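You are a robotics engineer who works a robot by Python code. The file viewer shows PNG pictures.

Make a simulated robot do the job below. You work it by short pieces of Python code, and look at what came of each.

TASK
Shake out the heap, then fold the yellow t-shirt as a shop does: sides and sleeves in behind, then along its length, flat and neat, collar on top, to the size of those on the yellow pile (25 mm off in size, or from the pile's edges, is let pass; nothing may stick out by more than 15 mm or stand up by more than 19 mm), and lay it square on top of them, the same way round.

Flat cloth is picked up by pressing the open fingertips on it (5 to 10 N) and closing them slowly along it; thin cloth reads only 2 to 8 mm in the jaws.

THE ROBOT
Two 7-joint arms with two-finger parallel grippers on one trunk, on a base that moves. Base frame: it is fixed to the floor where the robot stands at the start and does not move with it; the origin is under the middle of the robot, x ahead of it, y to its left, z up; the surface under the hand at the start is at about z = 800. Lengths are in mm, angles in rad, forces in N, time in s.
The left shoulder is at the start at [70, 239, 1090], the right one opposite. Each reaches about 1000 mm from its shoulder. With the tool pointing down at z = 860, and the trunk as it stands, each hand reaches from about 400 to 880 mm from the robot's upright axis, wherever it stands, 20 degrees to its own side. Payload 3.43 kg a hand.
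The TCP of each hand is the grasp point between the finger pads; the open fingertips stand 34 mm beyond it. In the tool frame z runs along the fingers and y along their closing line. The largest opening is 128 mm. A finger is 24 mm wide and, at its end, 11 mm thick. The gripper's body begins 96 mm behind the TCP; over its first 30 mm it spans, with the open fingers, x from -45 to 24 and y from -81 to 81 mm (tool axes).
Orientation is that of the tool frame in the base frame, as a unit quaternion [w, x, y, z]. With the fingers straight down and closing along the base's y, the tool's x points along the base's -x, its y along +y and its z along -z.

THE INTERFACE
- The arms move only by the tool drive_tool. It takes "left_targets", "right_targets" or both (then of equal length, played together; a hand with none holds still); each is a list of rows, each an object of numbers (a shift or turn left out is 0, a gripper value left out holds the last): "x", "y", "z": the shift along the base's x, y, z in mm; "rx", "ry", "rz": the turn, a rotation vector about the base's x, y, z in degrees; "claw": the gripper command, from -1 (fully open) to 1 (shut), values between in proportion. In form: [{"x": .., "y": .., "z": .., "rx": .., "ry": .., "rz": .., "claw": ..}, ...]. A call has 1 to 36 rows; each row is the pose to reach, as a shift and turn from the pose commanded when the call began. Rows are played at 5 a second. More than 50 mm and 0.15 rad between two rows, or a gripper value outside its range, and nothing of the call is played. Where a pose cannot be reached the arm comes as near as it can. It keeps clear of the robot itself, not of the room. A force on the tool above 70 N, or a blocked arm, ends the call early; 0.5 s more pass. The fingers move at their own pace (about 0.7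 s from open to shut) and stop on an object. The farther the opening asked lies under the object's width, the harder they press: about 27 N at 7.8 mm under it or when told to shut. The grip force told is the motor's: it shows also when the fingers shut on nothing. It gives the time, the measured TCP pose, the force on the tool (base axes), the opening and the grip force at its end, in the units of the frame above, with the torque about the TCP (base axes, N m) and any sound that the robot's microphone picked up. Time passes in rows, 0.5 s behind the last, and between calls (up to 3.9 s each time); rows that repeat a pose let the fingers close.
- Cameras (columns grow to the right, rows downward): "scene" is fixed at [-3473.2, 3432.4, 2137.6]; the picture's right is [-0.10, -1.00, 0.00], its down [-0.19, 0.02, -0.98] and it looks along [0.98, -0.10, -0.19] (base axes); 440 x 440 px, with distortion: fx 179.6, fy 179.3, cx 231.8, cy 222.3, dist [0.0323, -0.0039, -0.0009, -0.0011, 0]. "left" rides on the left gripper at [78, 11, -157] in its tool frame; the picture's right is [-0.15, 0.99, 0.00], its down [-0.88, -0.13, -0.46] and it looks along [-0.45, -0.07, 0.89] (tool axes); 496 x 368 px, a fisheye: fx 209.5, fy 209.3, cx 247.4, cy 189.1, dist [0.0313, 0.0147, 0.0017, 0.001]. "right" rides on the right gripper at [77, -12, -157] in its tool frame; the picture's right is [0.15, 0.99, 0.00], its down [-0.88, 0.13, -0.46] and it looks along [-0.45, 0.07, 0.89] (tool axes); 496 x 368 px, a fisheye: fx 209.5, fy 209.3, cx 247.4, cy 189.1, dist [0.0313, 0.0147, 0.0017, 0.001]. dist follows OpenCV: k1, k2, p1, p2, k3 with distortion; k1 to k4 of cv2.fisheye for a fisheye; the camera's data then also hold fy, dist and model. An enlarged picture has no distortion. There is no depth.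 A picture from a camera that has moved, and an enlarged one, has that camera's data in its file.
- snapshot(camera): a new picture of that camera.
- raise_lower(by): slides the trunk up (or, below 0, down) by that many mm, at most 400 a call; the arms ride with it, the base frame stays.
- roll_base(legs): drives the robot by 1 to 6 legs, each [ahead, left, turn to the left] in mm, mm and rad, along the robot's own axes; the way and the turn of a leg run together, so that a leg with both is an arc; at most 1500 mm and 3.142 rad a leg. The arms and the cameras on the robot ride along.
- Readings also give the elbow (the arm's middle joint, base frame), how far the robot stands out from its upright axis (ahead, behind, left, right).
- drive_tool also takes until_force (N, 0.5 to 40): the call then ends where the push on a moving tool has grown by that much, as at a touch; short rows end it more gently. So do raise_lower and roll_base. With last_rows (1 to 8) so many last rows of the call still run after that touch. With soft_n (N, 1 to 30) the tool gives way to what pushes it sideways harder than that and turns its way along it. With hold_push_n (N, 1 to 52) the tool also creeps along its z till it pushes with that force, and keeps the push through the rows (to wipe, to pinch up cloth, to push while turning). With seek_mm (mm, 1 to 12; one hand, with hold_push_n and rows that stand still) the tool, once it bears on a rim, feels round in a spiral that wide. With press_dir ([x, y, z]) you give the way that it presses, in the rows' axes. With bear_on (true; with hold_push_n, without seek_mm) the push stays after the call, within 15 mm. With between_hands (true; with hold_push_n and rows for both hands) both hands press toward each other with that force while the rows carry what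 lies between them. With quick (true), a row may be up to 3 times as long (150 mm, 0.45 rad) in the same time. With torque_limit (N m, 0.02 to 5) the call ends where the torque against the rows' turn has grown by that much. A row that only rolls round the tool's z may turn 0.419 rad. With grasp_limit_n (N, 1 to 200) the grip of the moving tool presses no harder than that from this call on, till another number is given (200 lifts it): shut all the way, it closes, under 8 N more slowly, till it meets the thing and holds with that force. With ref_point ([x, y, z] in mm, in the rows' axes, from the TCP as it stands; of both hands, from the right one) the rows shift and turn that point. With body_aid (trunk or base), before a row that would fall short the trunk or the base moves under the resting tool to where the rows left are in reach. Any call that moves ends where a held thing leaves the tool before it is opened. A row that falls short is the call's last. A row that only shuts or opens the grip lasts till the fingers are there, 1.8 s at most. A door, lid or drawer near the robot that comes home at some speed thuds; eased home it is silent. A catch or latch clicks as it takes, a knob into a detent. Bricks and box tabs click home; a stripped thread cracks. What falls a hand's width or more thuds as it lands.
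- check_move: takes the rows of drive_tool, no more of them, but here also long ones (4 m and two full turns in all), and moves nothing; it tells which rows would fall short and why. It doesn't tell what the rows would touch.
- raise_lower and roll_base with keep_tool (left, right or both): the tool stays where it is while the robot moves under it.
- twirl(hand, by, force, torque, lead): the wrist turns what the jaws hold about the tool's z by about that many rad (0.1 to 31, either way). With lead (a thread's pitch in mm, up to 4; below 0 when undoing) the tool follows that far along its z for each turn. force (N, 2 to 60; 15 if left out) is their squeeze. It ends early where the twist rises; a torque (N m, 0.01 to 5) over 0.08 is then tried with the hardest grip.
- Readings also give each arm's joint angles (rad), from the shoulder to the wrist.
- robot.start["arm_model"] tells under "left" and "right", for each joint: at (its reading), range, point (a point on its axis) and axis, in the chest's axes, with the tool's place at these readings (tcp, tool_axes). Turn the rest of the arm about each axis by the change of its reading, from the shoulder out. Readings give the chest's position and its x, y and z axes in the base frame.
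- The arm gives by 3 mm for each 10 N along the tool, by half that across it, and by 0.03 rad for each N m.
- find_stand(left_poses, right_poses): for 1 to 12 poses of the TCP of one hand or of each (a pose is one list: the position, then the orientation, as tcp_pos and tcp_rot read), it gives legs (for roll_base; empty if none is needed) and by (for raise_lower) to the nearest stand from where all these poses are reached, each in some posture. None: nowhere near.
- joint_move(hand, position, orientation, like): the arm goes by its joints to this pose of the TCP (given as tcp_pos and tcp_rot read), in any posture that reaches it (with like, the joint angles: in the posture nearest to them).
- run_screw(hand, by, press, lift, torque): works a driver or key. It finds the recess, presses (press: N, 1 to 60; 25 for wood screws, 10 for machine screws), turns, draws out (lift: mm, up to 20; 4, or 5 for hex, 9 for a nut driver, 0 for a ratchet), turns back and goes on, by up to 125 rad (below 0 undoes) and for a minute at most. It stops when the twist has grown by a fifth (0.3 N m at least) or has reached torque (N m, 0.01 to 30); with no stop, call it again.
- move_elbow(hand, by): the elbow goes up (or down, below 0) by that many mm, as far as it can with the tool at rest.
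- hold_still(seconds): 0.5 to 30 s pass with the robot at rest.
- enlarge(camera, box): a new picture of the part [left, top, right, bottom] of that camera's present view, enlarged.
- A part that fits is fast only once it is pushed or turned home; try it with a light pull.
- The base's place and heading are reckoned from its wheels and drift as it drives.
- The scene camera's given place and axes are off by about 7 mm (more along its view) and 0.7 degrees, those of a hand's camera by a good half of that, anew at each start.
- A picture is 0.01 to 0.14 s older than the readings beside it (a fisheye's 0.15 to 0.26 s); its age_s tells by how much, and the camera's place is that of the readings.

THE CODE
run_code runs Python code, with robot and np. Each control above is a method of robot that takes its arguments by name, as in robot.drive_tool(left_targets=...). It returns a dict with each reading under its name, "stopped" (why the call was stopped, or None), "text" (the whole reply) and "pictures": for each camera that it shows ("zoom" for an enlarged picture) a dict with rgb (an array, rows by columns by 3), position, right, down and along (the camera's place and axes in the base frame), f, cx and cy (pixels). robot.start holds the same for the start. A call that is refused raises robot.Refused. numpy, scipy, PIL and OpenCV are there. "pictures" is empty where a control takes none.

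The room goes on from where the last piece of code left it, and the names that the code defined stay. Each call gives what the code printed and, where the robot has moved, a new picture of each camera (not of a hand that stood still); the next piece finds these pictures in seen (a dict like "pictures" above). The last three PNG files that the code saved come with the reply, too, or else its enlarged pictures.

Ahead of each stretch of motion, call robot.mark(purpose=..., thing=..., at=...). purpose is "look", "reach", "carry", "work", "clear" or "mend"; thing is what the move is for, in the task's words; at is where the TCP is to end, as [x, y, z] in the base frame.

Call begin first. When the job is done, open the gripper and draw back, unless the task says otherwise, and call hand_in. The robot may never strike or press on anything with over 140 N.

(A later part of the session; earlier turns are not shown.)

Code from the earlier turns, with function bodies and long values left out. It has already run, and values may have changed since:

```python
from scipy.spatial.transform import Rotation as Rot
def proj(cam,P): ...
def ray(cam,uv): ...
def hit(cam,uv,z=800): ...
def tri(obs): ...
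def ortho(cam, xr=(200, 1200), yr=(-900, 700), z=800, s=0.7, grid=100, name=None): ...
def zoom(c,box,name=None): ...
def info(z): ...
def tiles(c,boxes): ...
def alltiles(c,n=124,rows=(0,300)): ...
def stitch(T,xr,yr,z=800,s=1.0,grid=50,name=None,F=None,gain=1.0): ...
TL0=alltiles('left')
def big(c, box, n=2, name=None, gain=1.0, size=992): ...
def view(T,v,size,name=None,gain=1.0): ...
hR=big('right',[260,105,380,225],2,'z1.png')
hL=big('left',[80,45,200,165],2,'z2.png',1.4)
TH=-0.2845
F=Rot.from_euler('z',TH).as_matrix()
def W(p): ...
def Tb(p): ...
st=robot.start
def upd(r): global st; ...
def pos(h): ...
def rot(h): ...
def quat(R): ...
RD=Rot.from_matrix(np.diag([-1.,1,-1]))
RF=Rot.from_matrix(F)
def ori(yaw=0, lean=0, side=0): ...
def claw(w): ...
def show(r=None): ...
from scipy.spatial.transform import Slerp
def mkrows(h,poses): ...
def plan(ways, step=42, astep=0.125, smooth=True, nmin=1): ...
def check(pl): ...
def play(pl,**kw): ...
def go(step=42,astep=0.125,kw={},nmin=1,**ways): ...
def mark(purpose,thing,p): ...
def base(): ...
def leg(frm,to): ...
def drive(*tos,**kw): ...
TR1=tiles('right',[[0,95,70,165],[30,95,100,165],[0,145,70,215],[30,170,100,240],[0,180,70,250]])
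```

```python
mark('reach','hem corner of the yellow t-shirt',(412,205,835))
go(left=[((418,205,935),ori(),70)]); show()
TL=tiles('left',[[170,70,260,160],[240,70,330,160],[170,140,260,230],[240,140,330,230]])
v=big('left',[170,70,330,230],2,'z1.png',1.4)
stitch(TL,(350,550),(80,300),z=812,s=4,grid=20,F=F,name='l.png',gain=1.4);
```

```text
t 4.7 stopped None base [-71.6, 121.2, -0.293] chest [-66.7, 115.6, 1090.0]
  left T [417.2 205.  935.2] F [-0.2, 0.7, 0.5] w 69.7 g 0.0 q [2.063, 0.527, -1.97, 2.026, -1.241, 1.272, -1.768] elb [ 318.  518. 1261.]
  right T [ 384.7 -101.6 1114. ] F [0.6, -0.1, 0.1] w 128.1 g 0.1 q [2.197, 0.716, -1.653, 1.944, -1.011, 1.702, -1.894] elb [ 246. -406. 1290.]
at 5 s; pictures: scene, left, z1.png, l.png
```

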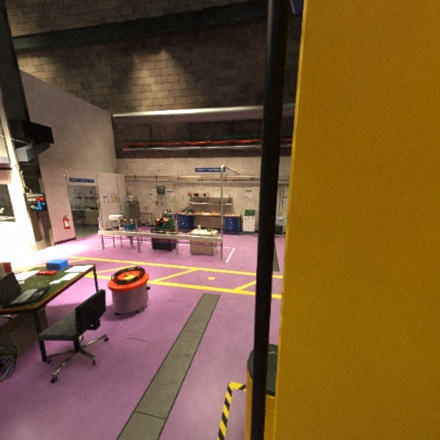

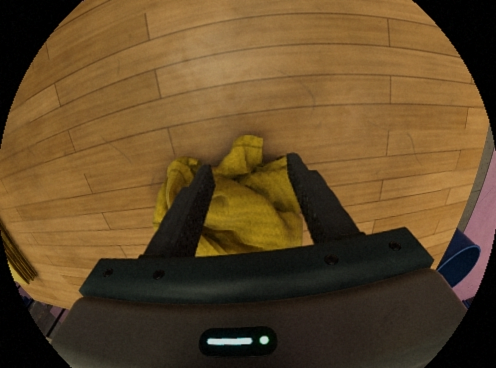

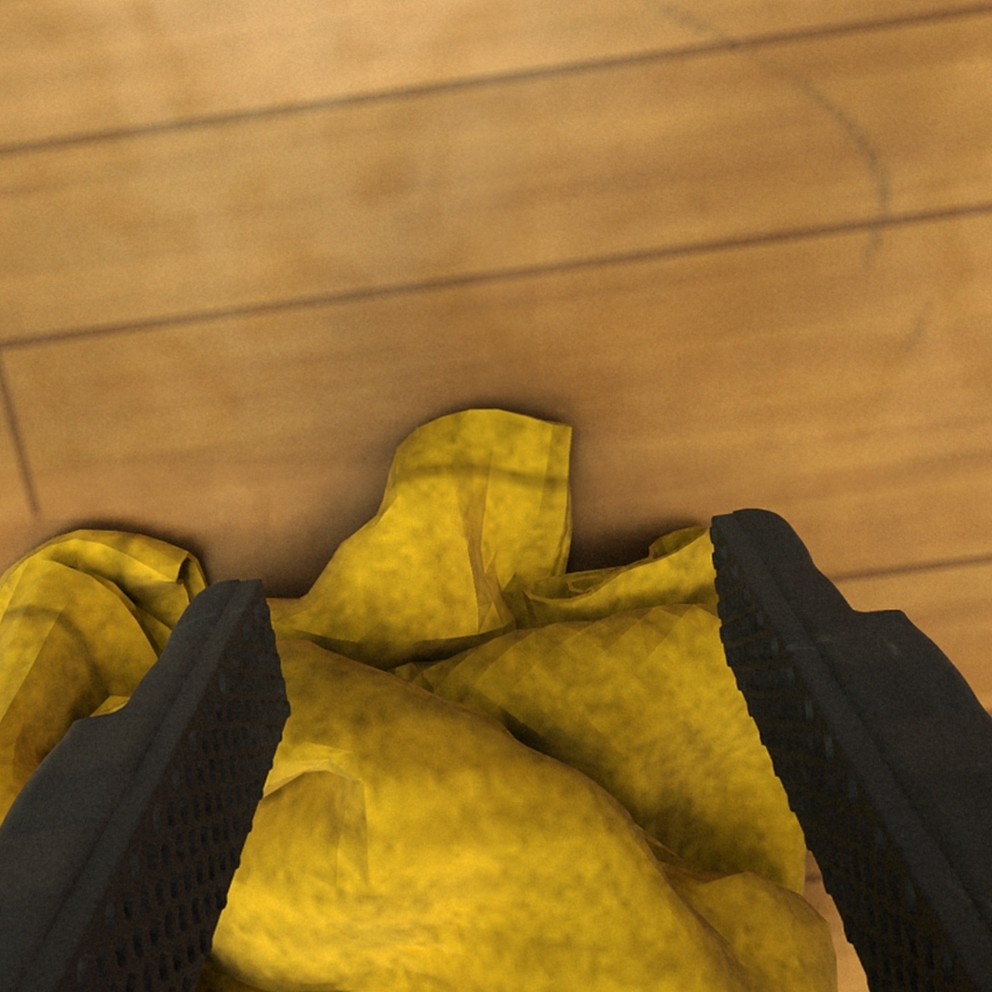

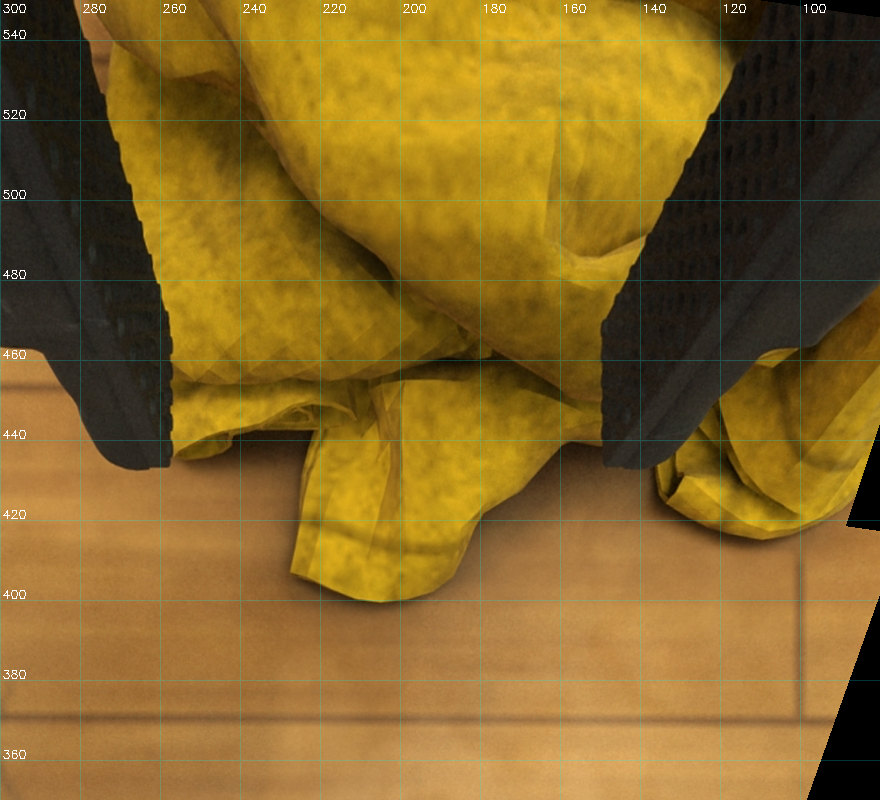

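```python
go(left=[((417,204,846),ori(),70)])
go(left=[((417,204,824),ori(),70)],step=8,kw=dict(until_force=4)); show()
```

```text
STOPPED stopped in row 3 (left hand): the force on the tool changed by as much as was asked; the commanded pose now lies on the row's line, as far along as the tool got
t 7.6 stopped stopped in row 3 (left hand): the force on the tool changed by as much as was asked; the commanded pose now lies on the row's line, as far along as the tool got base [-71.6, 121.2, -0.293] chest [-66.5, 115.4, 1089.0]
  left T [416.5 203.5 834.2] F [-0.2, -0.5, 0.7] w 69.9 g 0.1 q [1.916, 0.492, -2.07, 2.047, -1.435, 1.148, -1.693] elb [ 346.  506. 1207.]
  right T [ 385.2 -101.8 1113.5] F [-0.1, 0.0, 0.1] w 128.1 g 0.1 q [2.197, 0.716, -1.653, 1.941, -1.009, 1.703, -1.895] elb [ 247. -406. 1289.]
at 8 s; pictures: scene, left
```

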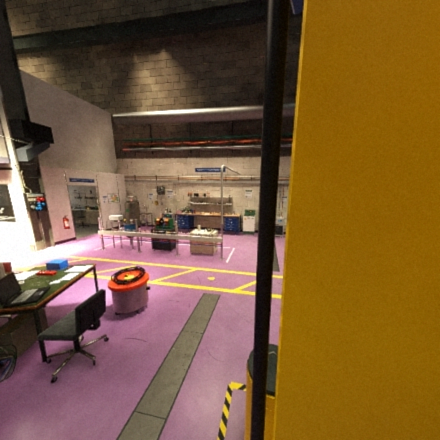

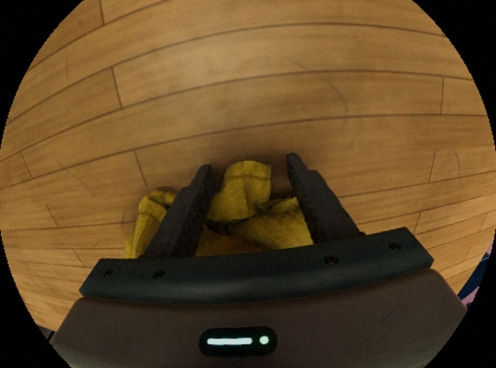

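```python
def close(hs,w0,n=6,dz=0,**kw):
    ws=list(np.linspace(w0,0,n+1)[1:])+[0]
    r=upd(robot.drive_tool(**{h+'_targets':[dict(z=dz,claw=claw(w)) for w in ws] for h in hs},**kw))
    head=r['text'].split('time:')[0].strip()
    if head: print(head[:600])
    return r
close(['left'],70,5); show()
v=big('left',[190,110,310,230],2,'z1.png',1.4)
```

```text
t 10.4 stopped None base [-71.6, 121.2, -0.293] chest [-66.8, 115.6, 1089.2]
  left T [416.3 203.5 834.2] F [0.0, 0.1, 1.0] w 4.8 g 26.6 q [1.918, 0.489, -2.072, 2.051, -1.445, 1.152, -1.682] elb [ 346.  504. 1208.]
  right T [ 384.7 -101.6 1114. ] F [0.2, -0.2, 0.0] w 128.1 g 0.1 q [2.199, 0.716, -1.653, 1.943, -1.009, 1.703, -1.895] elb [ 246. -406. 1290.]
at 10 s; pictures: scene, left, z1.png
```

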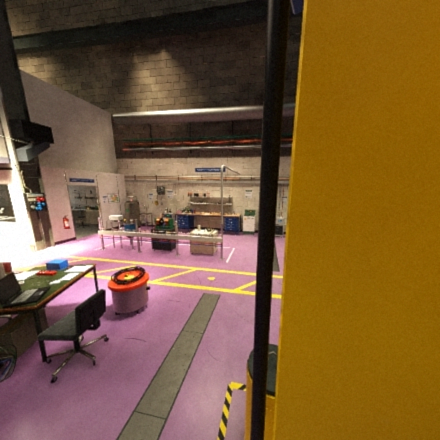

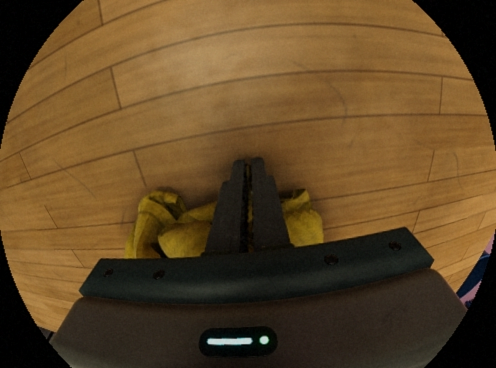

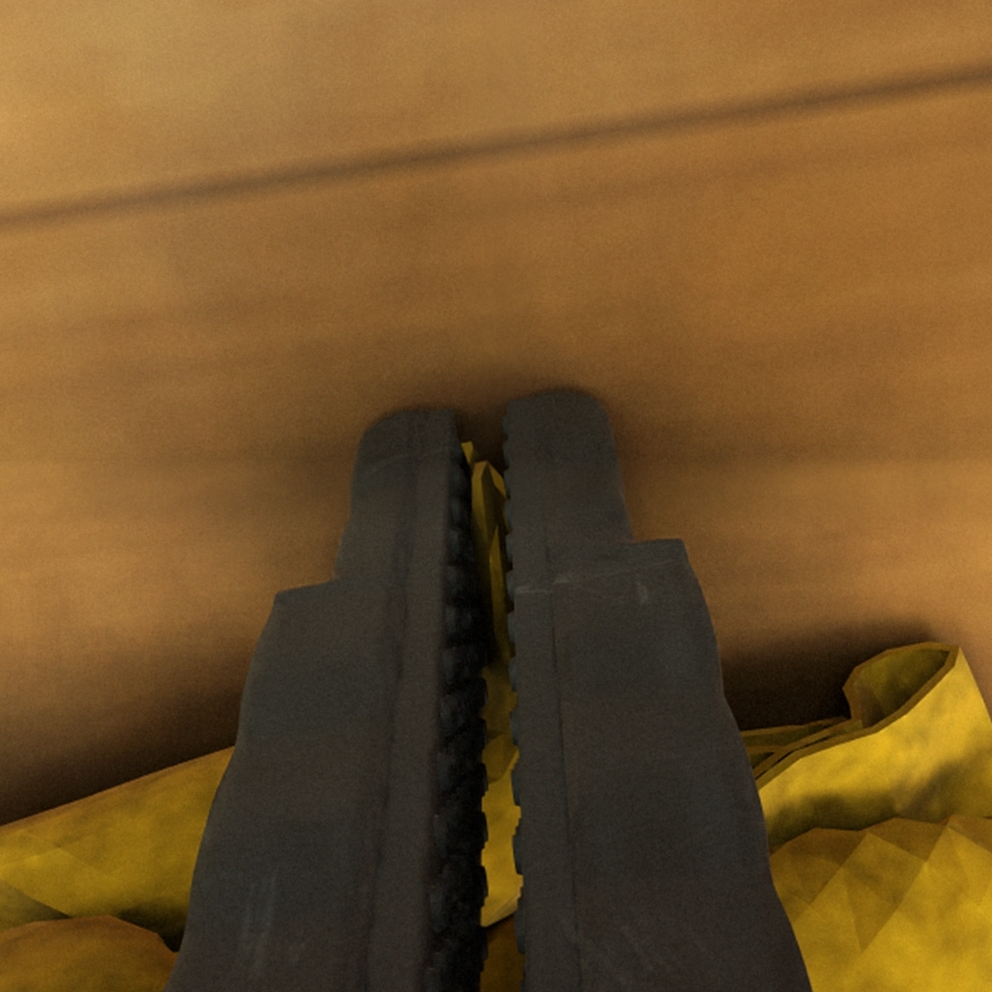

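```python
mark('work','shake out the heap of the yellow t-shirt',(470,200,1740))
upd(robot.raise_lower(by=350)); show()
pl=plan(dict(left=[((470,190,1740),ori(-30,50),0)],right=[((430,-270,1300),ori(0,0,85),None)])); check(pl);
```

```text
t 15.6 stopped None base [-71.6, 121.2, -0.293] chest [-65.2, 115.0, 1439.5]
  left T [ 416.8  203.7 1183.6] F [-0.5, 0.3, -0.9] w 4.8 g 27.2 q [1.913, 0.49, -2.068, 2.054, -1.449, 1.154, -1.679] elb [ 346.  505. 1557.]
  right T [ 384.7 -101.7 1463.6] F [0.0, -0.3, -0.1] w 128.1 g 0.1 q [2.197, 0.717, -1.651, 1.948, -1.007, 1.702, -1.89] elb [ 246. -406. 1640.]
15 rows: every row is in reach
at 16 s; pictures: scene, right, left
```

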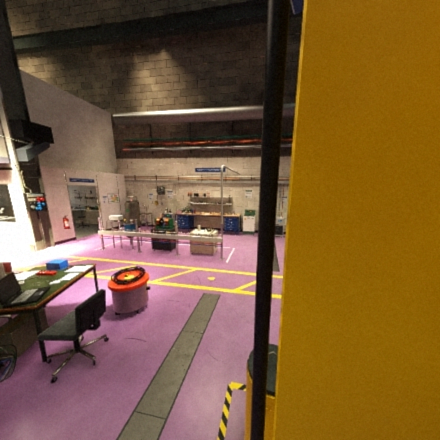

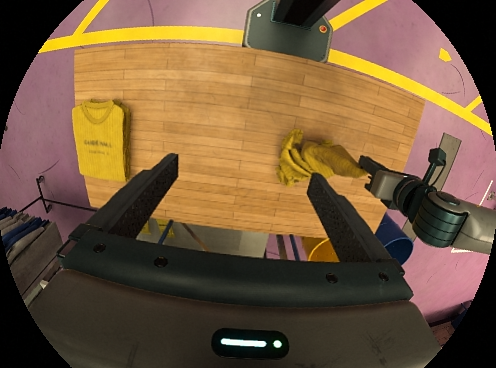

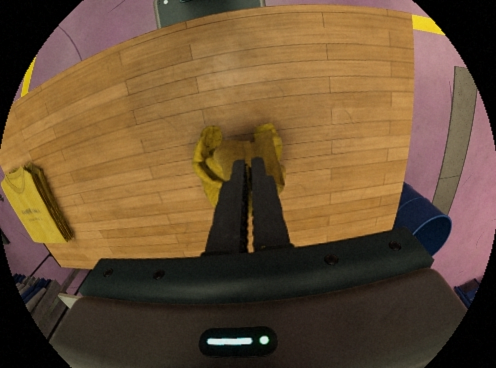

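```python
TR2=tiles('right',[[65,90,140,165],[65,125,140,200]])
stitch(TR2,(300,800),(-950,-500),z=855,s=2,F=F,name='r.png')
play(pl); show()
v=big('right',[60,20,440,200],3,'z1.png')
```

```text
t 21.1 stopped None base [-71.7, 121.2, -0.293] chest [-66.7, 114.5, 1438.7]
  left T [ 469.9  190.  1740.3] F [0.8, 0.1, -1.1] w 4.6 g 27.1 q [2.499, 0.632, -1.564, 1.665, -1.264, 1.304, -2.468] elb [ 192.  556. 1731.]
  right T [ 429.2 -269.7 1300.9] F [2.5, -0.2, 1.8] w 128.1 g 0.1 q [0.562, 1.15, -0.476, 1.567, -0.464, 1.405, -3.007] elb [  89. -533. 1295.]
at 22 s; pictures: scene, right, left, r.png, z1.png
```

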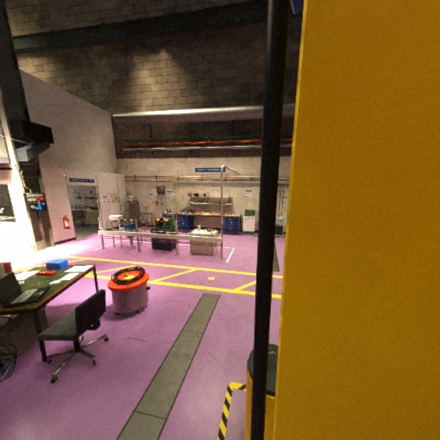

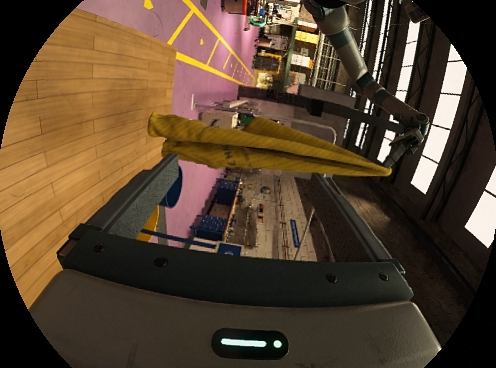

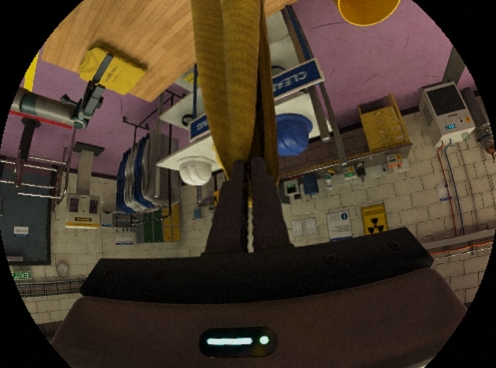

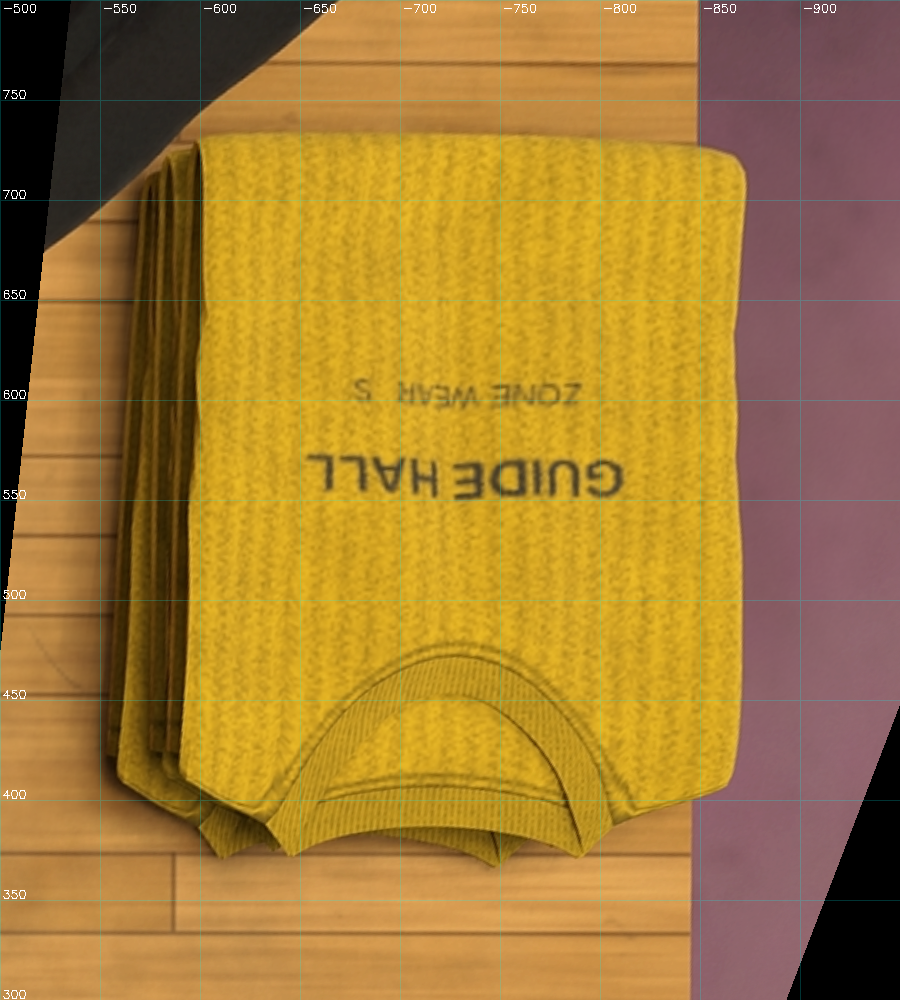

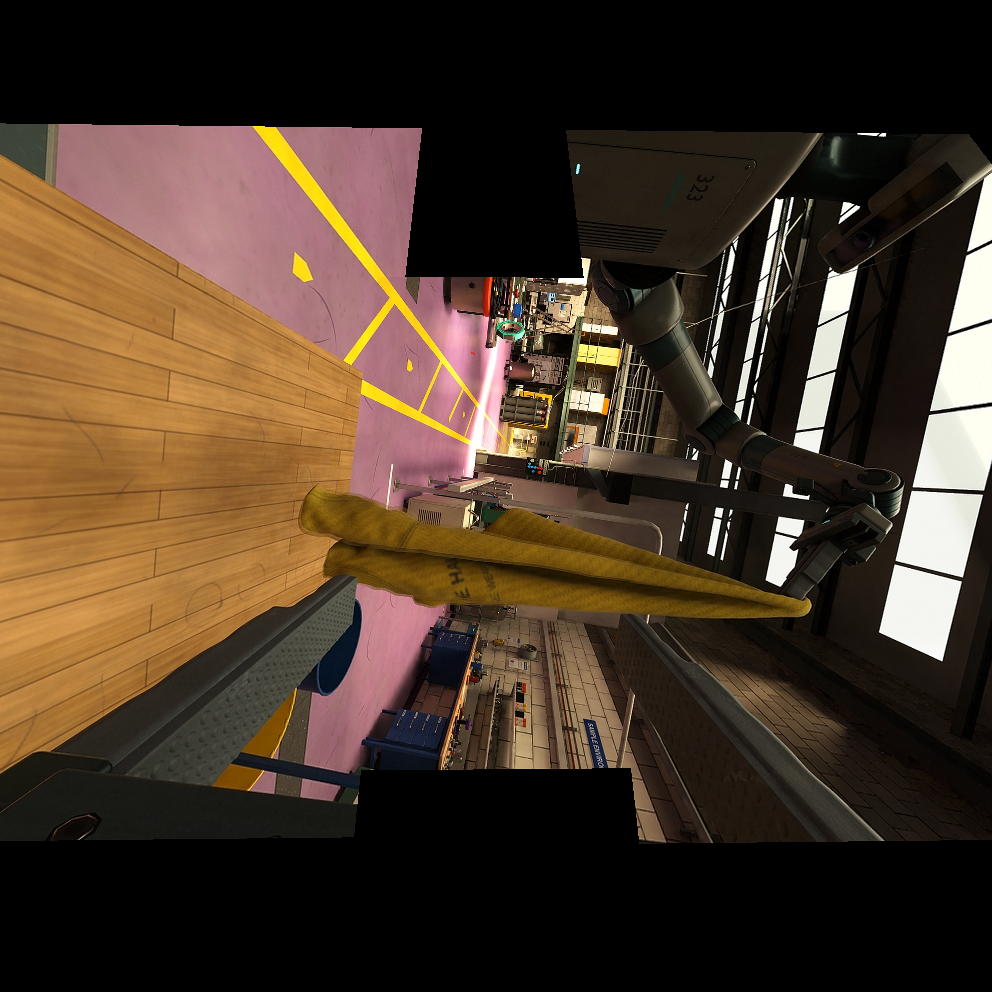

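```python
def lookat(c,pt,half,n=(2,2),name=None,gain=1.3,size=992,up=(0,0,1),crop=None):
    cam=robot.snapshot(camera=c)['pictures'][c]
    al=W(pt)-cam['position']; D=np.linalg.norm(al); al/=D
    ri=np.cross(al,W(up)); ri/=np.linalg.norm(ri); dn=np.cross(al,ri)
    hw,hh=half; T=[]
    for i in range(n[0]):
        for j in range(n[1]):
            a=np.linspace(-hw+2*hw*i/n[0],-hw+2*hw*(i+1)/n[0],4); b=np.linspace(-hh+2*hh*j/n[1],-hh+2*hh*(j+1)/n[1],4)
            uv=proj(cam,np.array([W(pt)+x*ri+y*dn for x in a for y in b])); uv=uv[uv[:,0]>-900]
            if not len(uv): continue
            lo=np.clip(uv.min(0)-3,0,[496,368]);hi=np.clip(uv.max(0)+3,0,[496,368])
            if (hi-lo).min()>10: T+=tiles(c,[[*lo,*hi]])
    T.append(cam)
    v=view(T,dict(position=cam['position'],right=ri,down=dn,along=al,f=size/2*D/max(half),cx=size/2,cy=size/2),size,name,gain); v['T']=T
    return v
a1=lookat('right',(490,185,1300),(200,480),(1,4),'z1.png',1.6)
a2=lookat('left',(480,190,1250),(200,200),(2,2),'z2.png',1.8,up=(1,0,0))
a3=lookat('right',(470,185,1100),(200,250),(2,2),'z3.png',1.6)
```

```text
at 23 s; pictures: z1.png, z2.png, z3.png
```

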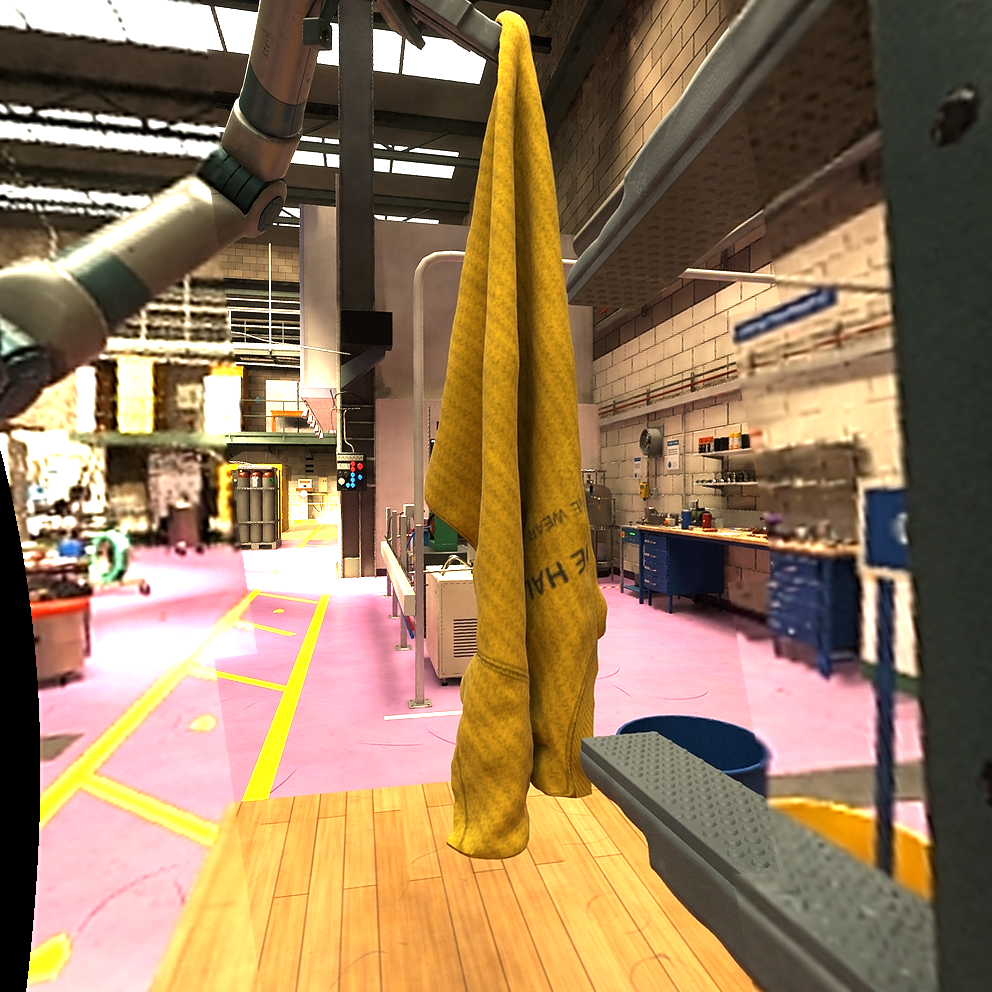

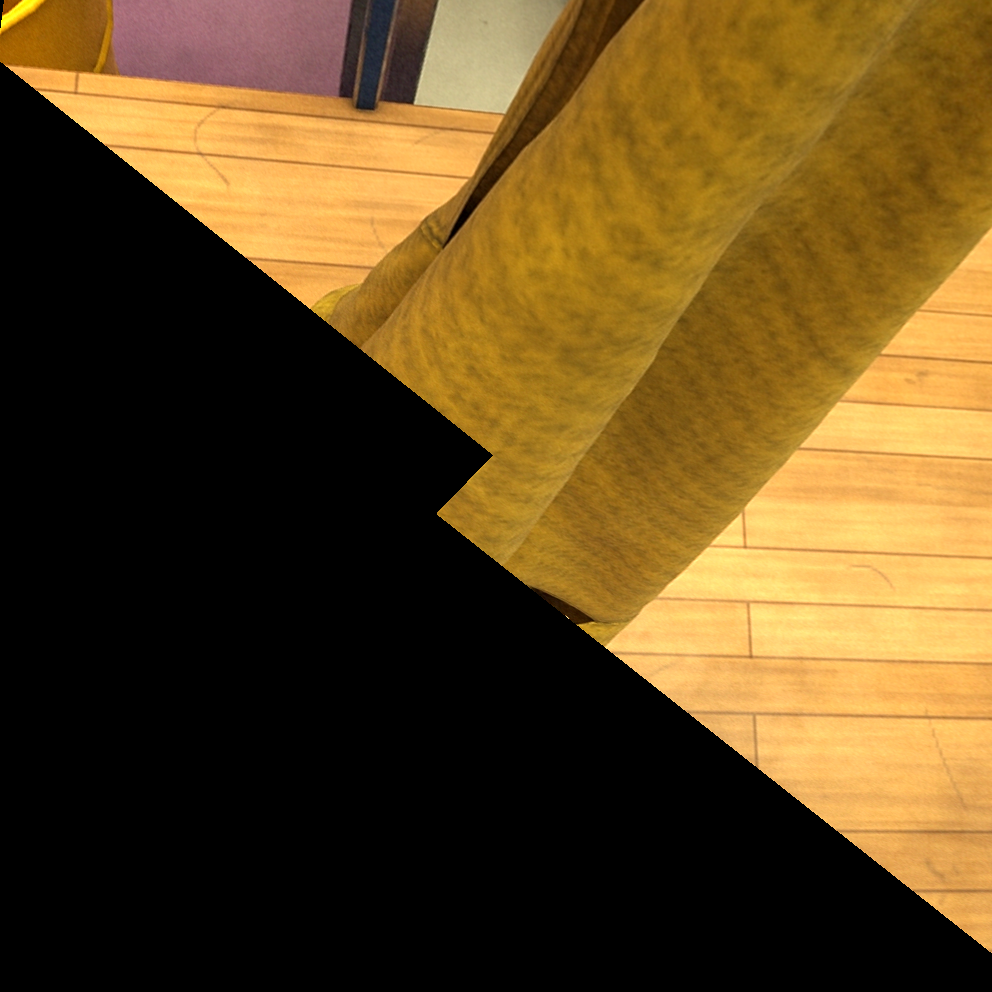

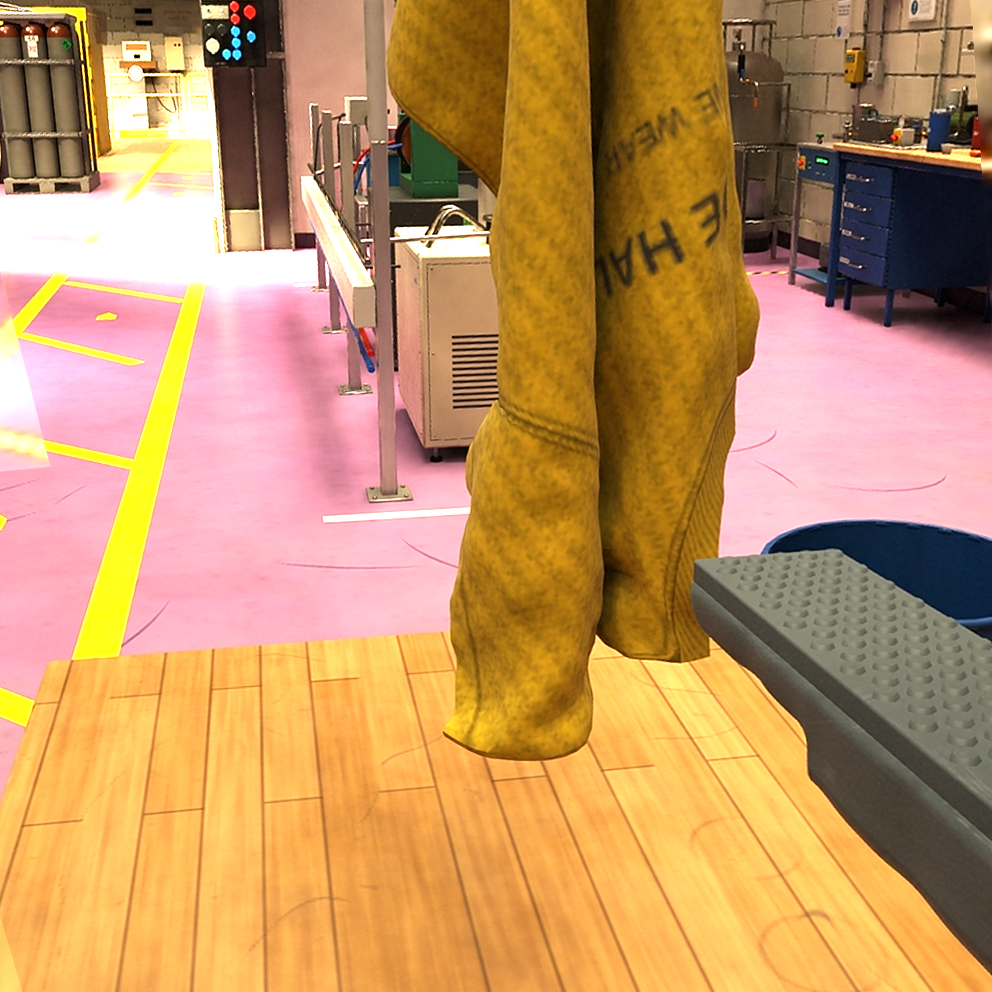

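```python
def atl(cam,uv,l):
    o=Tb(cam['position']);r=Tb(ray(cam,uv));return o+r*(l-o[1])/r[1]
def atn(cam,uv,n):
    o=Tb(cam['position']);r=Tb(ray(cam,uv));return o+r*(n-o[0])/r[0]
for l in (150,200,250,300): print(l,atl(a1,(425,497),l).round(),atl(a1,(510,15),l).round(),atl(a1,(490,857),l).round())
LT0=Tb(pos('left'))
print('tip',Tb(pos('left')+rot('left').apply([0,0,25])))
a4=lookat('right',(430,220,1320),(110,110),(1,1),'z1.png',1.6)
pl=plan(dict(left=[((640,60,1700),None,0)],right=[((400,60,1270),ori(10,80),60)])); check(pl);
```

```text
150 [ 417.  150. 1299.] [ 495.  150. 1739.] [476. 150. 970.]
200 [ 423.  200. 1299.] [ 508.  200. 1777.] [487. 200. 942.]
250 [ 429.  250. 1299.] [ 520.  250. 1815.] [498. 250. 913.]
300 [ 434.  300. 1298.] [ 533.  300. 1853.] [509. 300. 884.]
tip [ 486.41463283  180.38919626 1724.23528159]
16 rows: right hand would fall short: row 10, 11, 12, 13, 14, 15, 16 (row 10: joint 4 at its end (1 is at the shoulder); short by 23.0 mm and 0.122 rad; the last pose is in reach with the trunk moved by -300.0 mm; with body_aid the robot looks for a place from which the rows are in reach)
at 23 s; pictures: scene, z1.png
```

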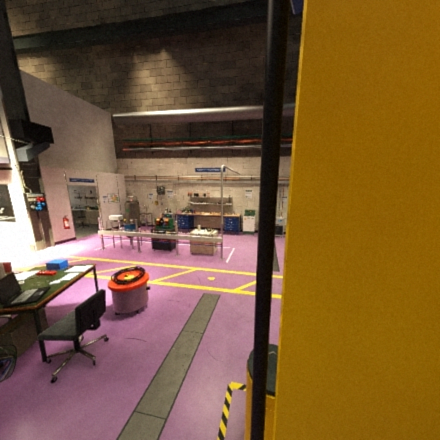

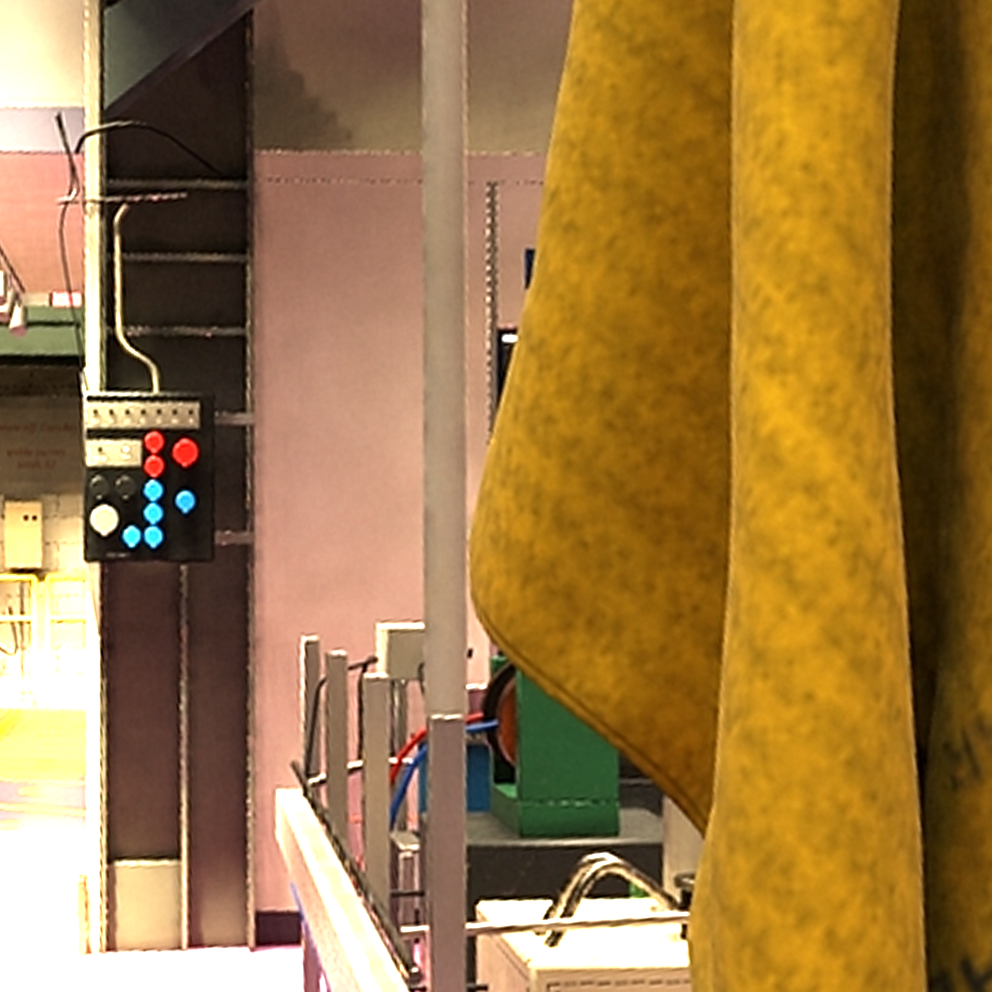

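```python
b1=big('left',[150,0,330,180],3,'z1.png',2.0)
z=zoom('left',[170,0,290,60],'z2.png'); info(z)
cam=robot.snapshot(camera='left')['pictures']['left']; print(Tb(cam['position']))
a5=lookat('right',(490,185,1680),(100,100),(1,1),'z3.png',1.8)
```

```text
{'position': [395.0, 181.3, 1780.3], 'right': [0.78, 0.617, 0.107], 'down': [0.06, -0.243, 0.968], 'along': [0.624, -0.748, -0.226], 'f': 628.2, 'cx': 324.2, 'cy': 863.5, 'age_s': 0.204, 'rgb': (496, 496, 3)}
[ 328.23498779  284.87976901 1780.3       ]
at 23 s; pictures: z1.png, z2.png, z3.png
```

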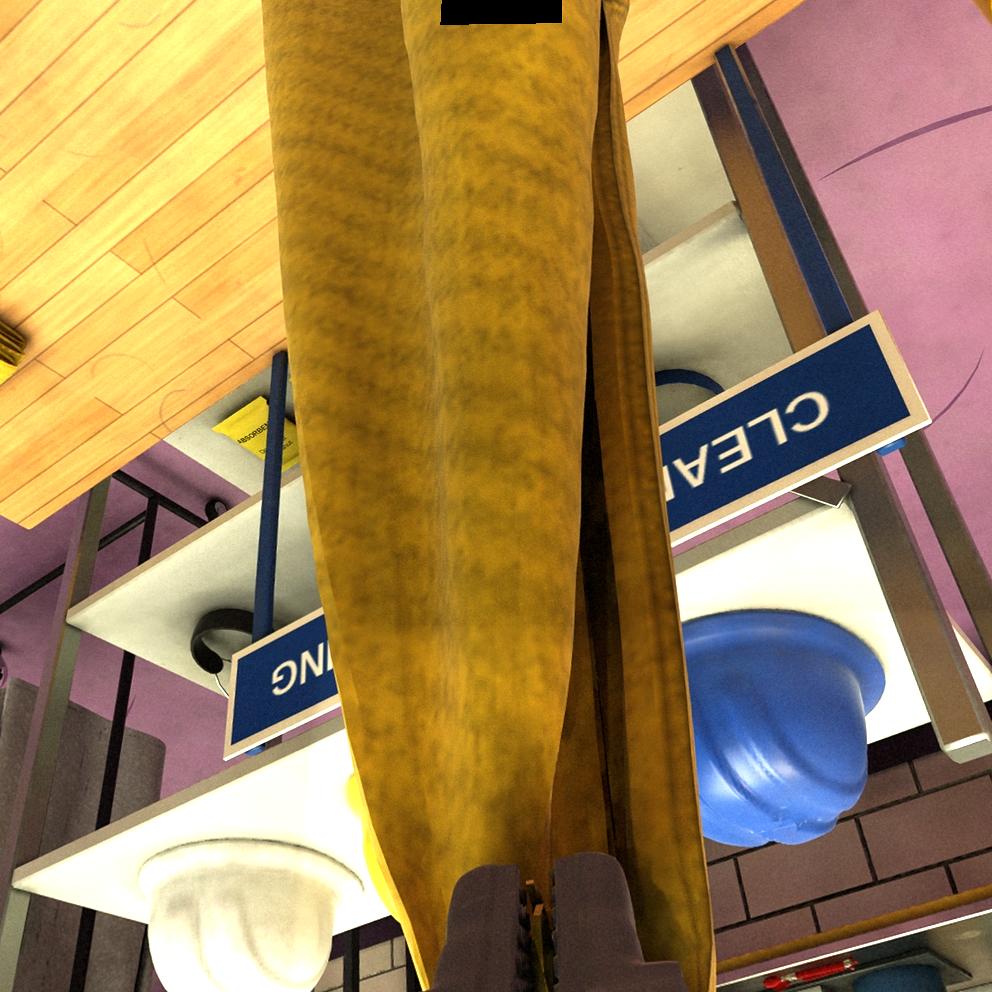

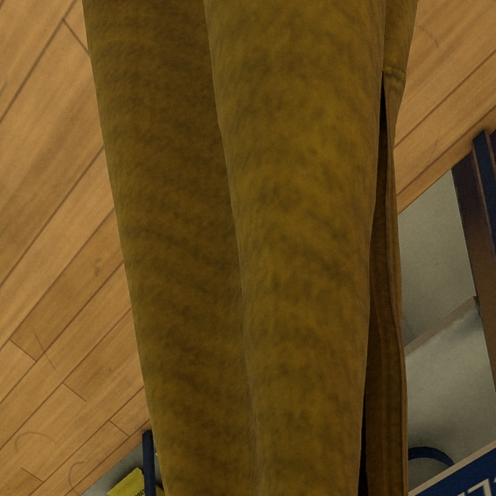

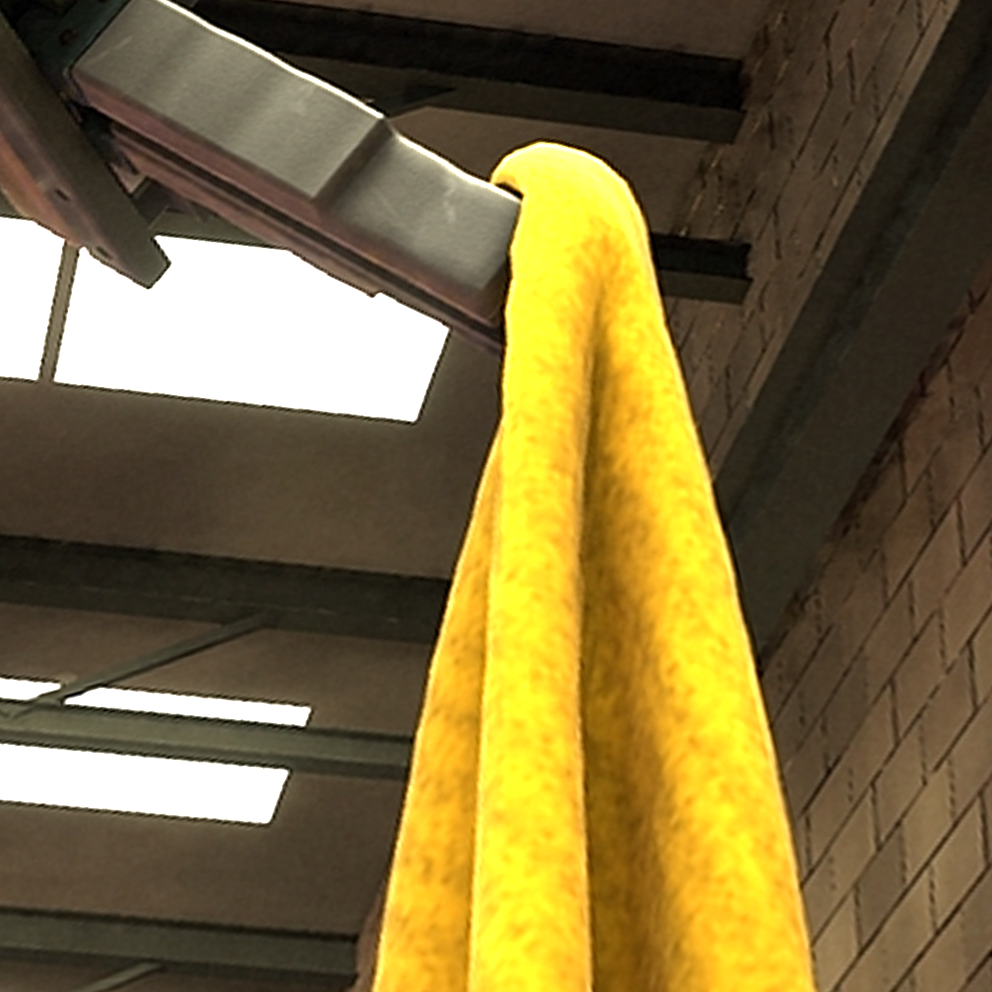

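```python
pl=plan(dict(left=[((520,160,1700),ori(30,5),0),((590,130,1720),ori(90,-50),0)],right=[((400,-220,1290),ori(35,40,45),None),((400,-150,1280),ori(55,80),None)])); check(pl);
```

```text
23 rows: left hand would fall short: row 13, 14, 15, 16, 17, 18, 19, 20, 21 (row 13: joint 3, 6 at its end (1 is at the shoulder); short by 4.0 mm and 0.052 rad; another posture of the arm reaches the last pose; with body_aid the robot looks for a place from which the rows are in reach)
right hand would fall short: row 9, 10, 11, 12, 13, 14, 15, 16, 17, 18, 19, 20, 21, 22, 23 (row 9: joint 6, 7 at its end (1 is at the shoulder); short by 3.0 mm and 0.07 rad; another posture of the arm reaches the last pose; with body_aid the robot looks for a place from which the rows are in reach)
at 23 s; pictures: scene
```

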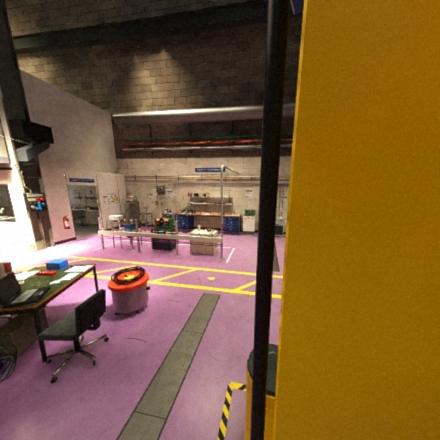

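```python
for L in ([((520,160,1680),ori(30,20),0),((590,130,1700),ori(90,-50),0)],[((540,160,1720),ori(20,25,-30),0),((590,130,1720),ori(100,-55),0)],[((560,160,1660),ori(30,5),0),((590,130,1700),ori(100,-55),0)]):
    pl=plan(dict(left=L)); check(pl)
for Rr in ([((400,-170,1290),ori(245,-80),None)],[((400,-170,1290),ori(260,-80),None)]):
    pl=plan(dict(right=Rr)); check(pl)
```

```text
23 rows: every row is in reach
22 rows: every row is in reach
24 rows: every row is in reach
15 rows: every row is in reach
14 rows: every row is in reach
at 23 s; pictures: scene
```

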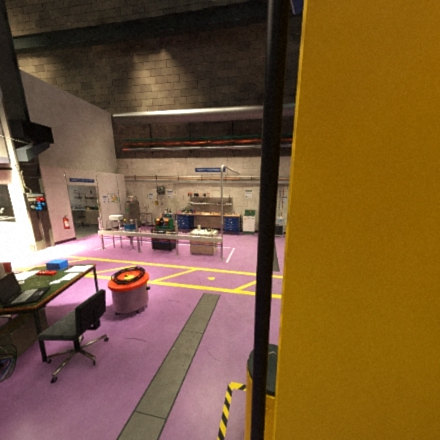

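```python
mark('work','shake out the yellow t-shirt',(590,130,1740))
pl=plan(dict(left=[((540,160,1720),ori(20,25,-30),0),((590,130,1740),ori(100,-55),0)],right=[((425,-235,1295),Slerp([0,1],Rot.concatenate([rot('right'),ori(245,-80)]))(0.5),None),((420,-200,1290),ori(245,-80),None)]))
check(pl); play(pl)
rows=[dict(z=z) for z in (60,60,-60,-60,60,60,-60,-60,0,0,0,0,0,0)]
upd(robot.drive_tool(left_targets=rows,quick=True)); show()
a1=lookat('right',(590,105,1300),(200,480),(1,4),'z1.png',1.4)
a3=lookat('right',(590,105,1300),(160,160),(2,2),'z3.png',1.4)
```

```text
23 rows: every row is in reach
t 34.8 stopped None base [-71.7, 121.2, -0.293] chest [-66.5, 113.8, 1438.8]
  left T [ 589.3  129.8 1740.4] F [0.4, 0.4, -0.5] w 4.6 g 27.4 q [2.262, 0.363, -1.686, 0.845, -0.487, 1.372, -0.714] elb [ 291.  451. 1699.]
  right T [ 419.9 -199.8 1290.4] F [2.2, -1.0, 1.9] w 128.1 g 0.0 q [0.452, 1.426, -0.654, 2.082, -0.379, 0.546, -1.487] elb [  23. -568. 1377.]
at 36 s; pictures: scene, right, left, z1.png, z3.png
```

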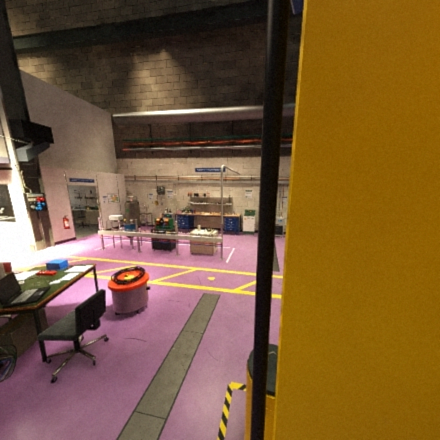

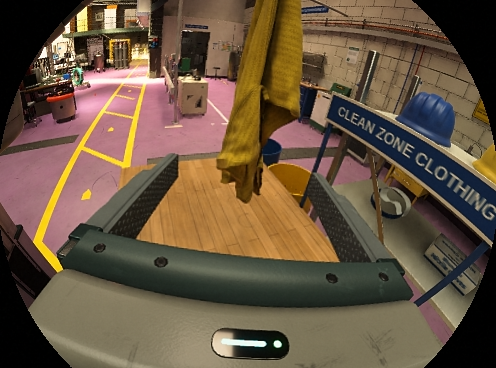

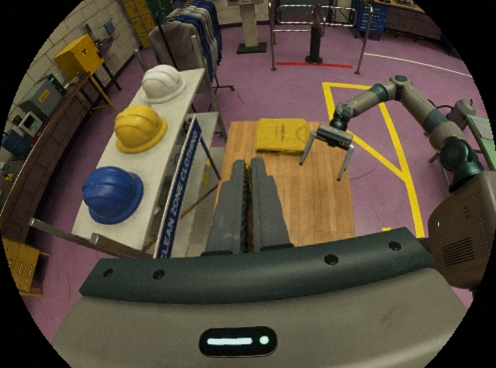

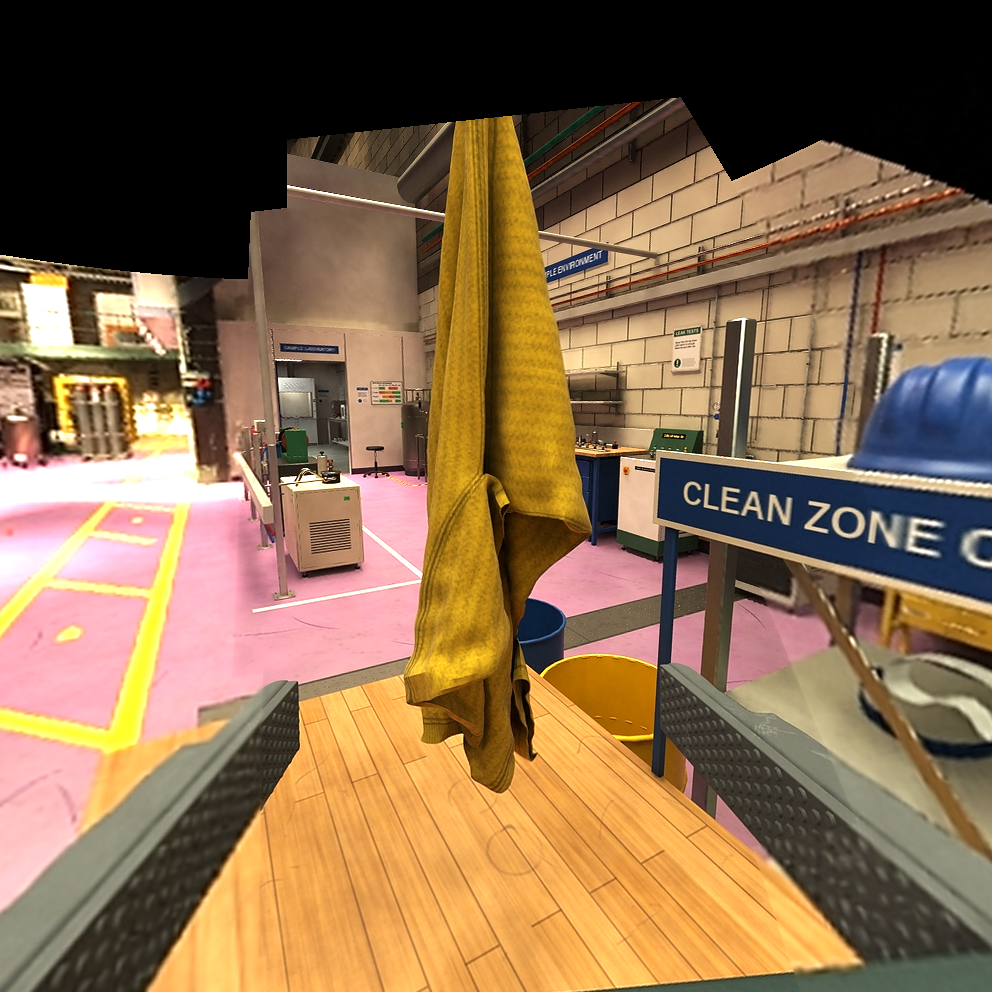

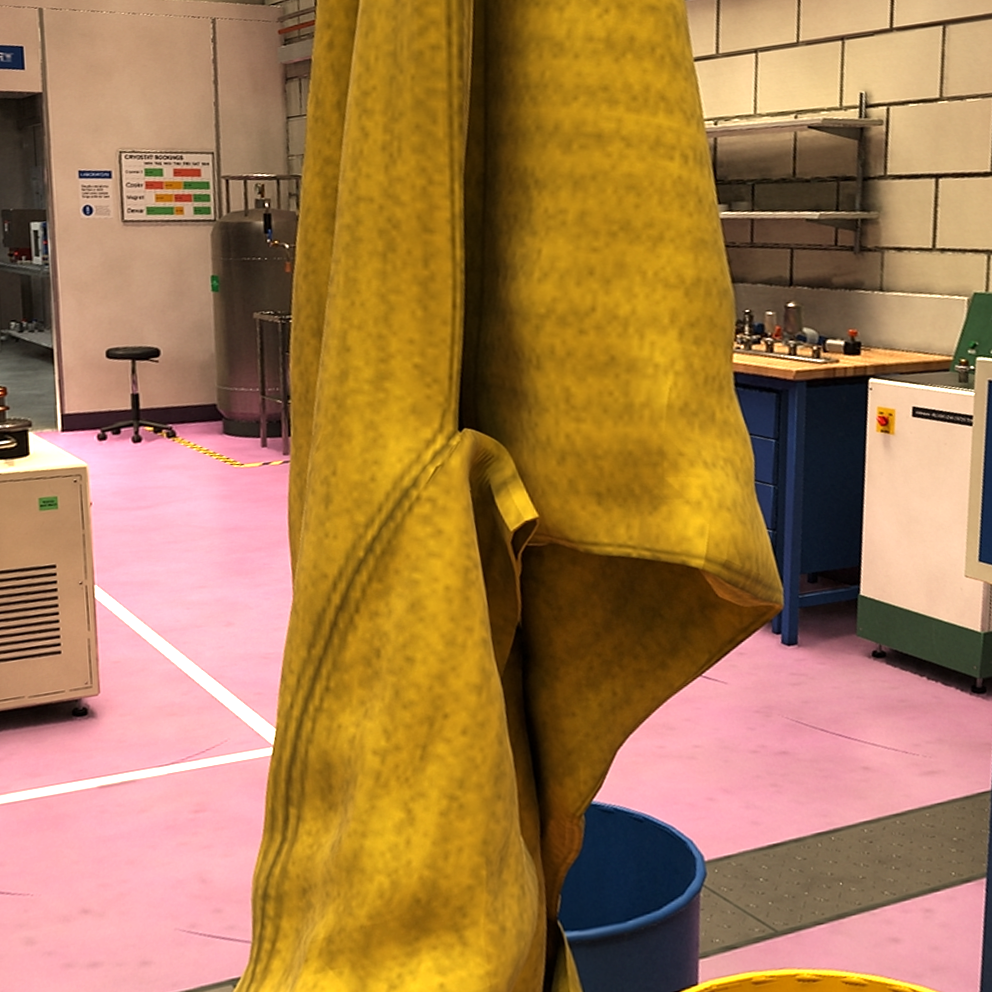

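```python
a6=lookat('right',(560,90,1090),(170,170),(2,2),'z1.png',1.5)
cam=a6
print(Tb(a6['position']))
for l in (30,60,90,120): print(l,atl(a1,(408,675),l).round(),atl(a1,(488,475),l).round(),atl(a1,(440,740),l).round())
```

```text
[ 350.73553138 -322.20849931 1394.6       ]
30 [ 470.   30. 1183.] [ 541.   30. 1334.] [ 495.   30. 1117.]
60 [ 480.   60. 1165.] [ 557.   60. 1329.] [ 508.   60. 1094.]
90 [ 490.   90. 1147.] [ 573.   90. 1324.] [ 520.   90. 1070.]
120 [ 500.  120. 1129.] [ 589.  120. 1319.] [ 532.  120. 1046.]
at 36 s; pictures: z1.png
```

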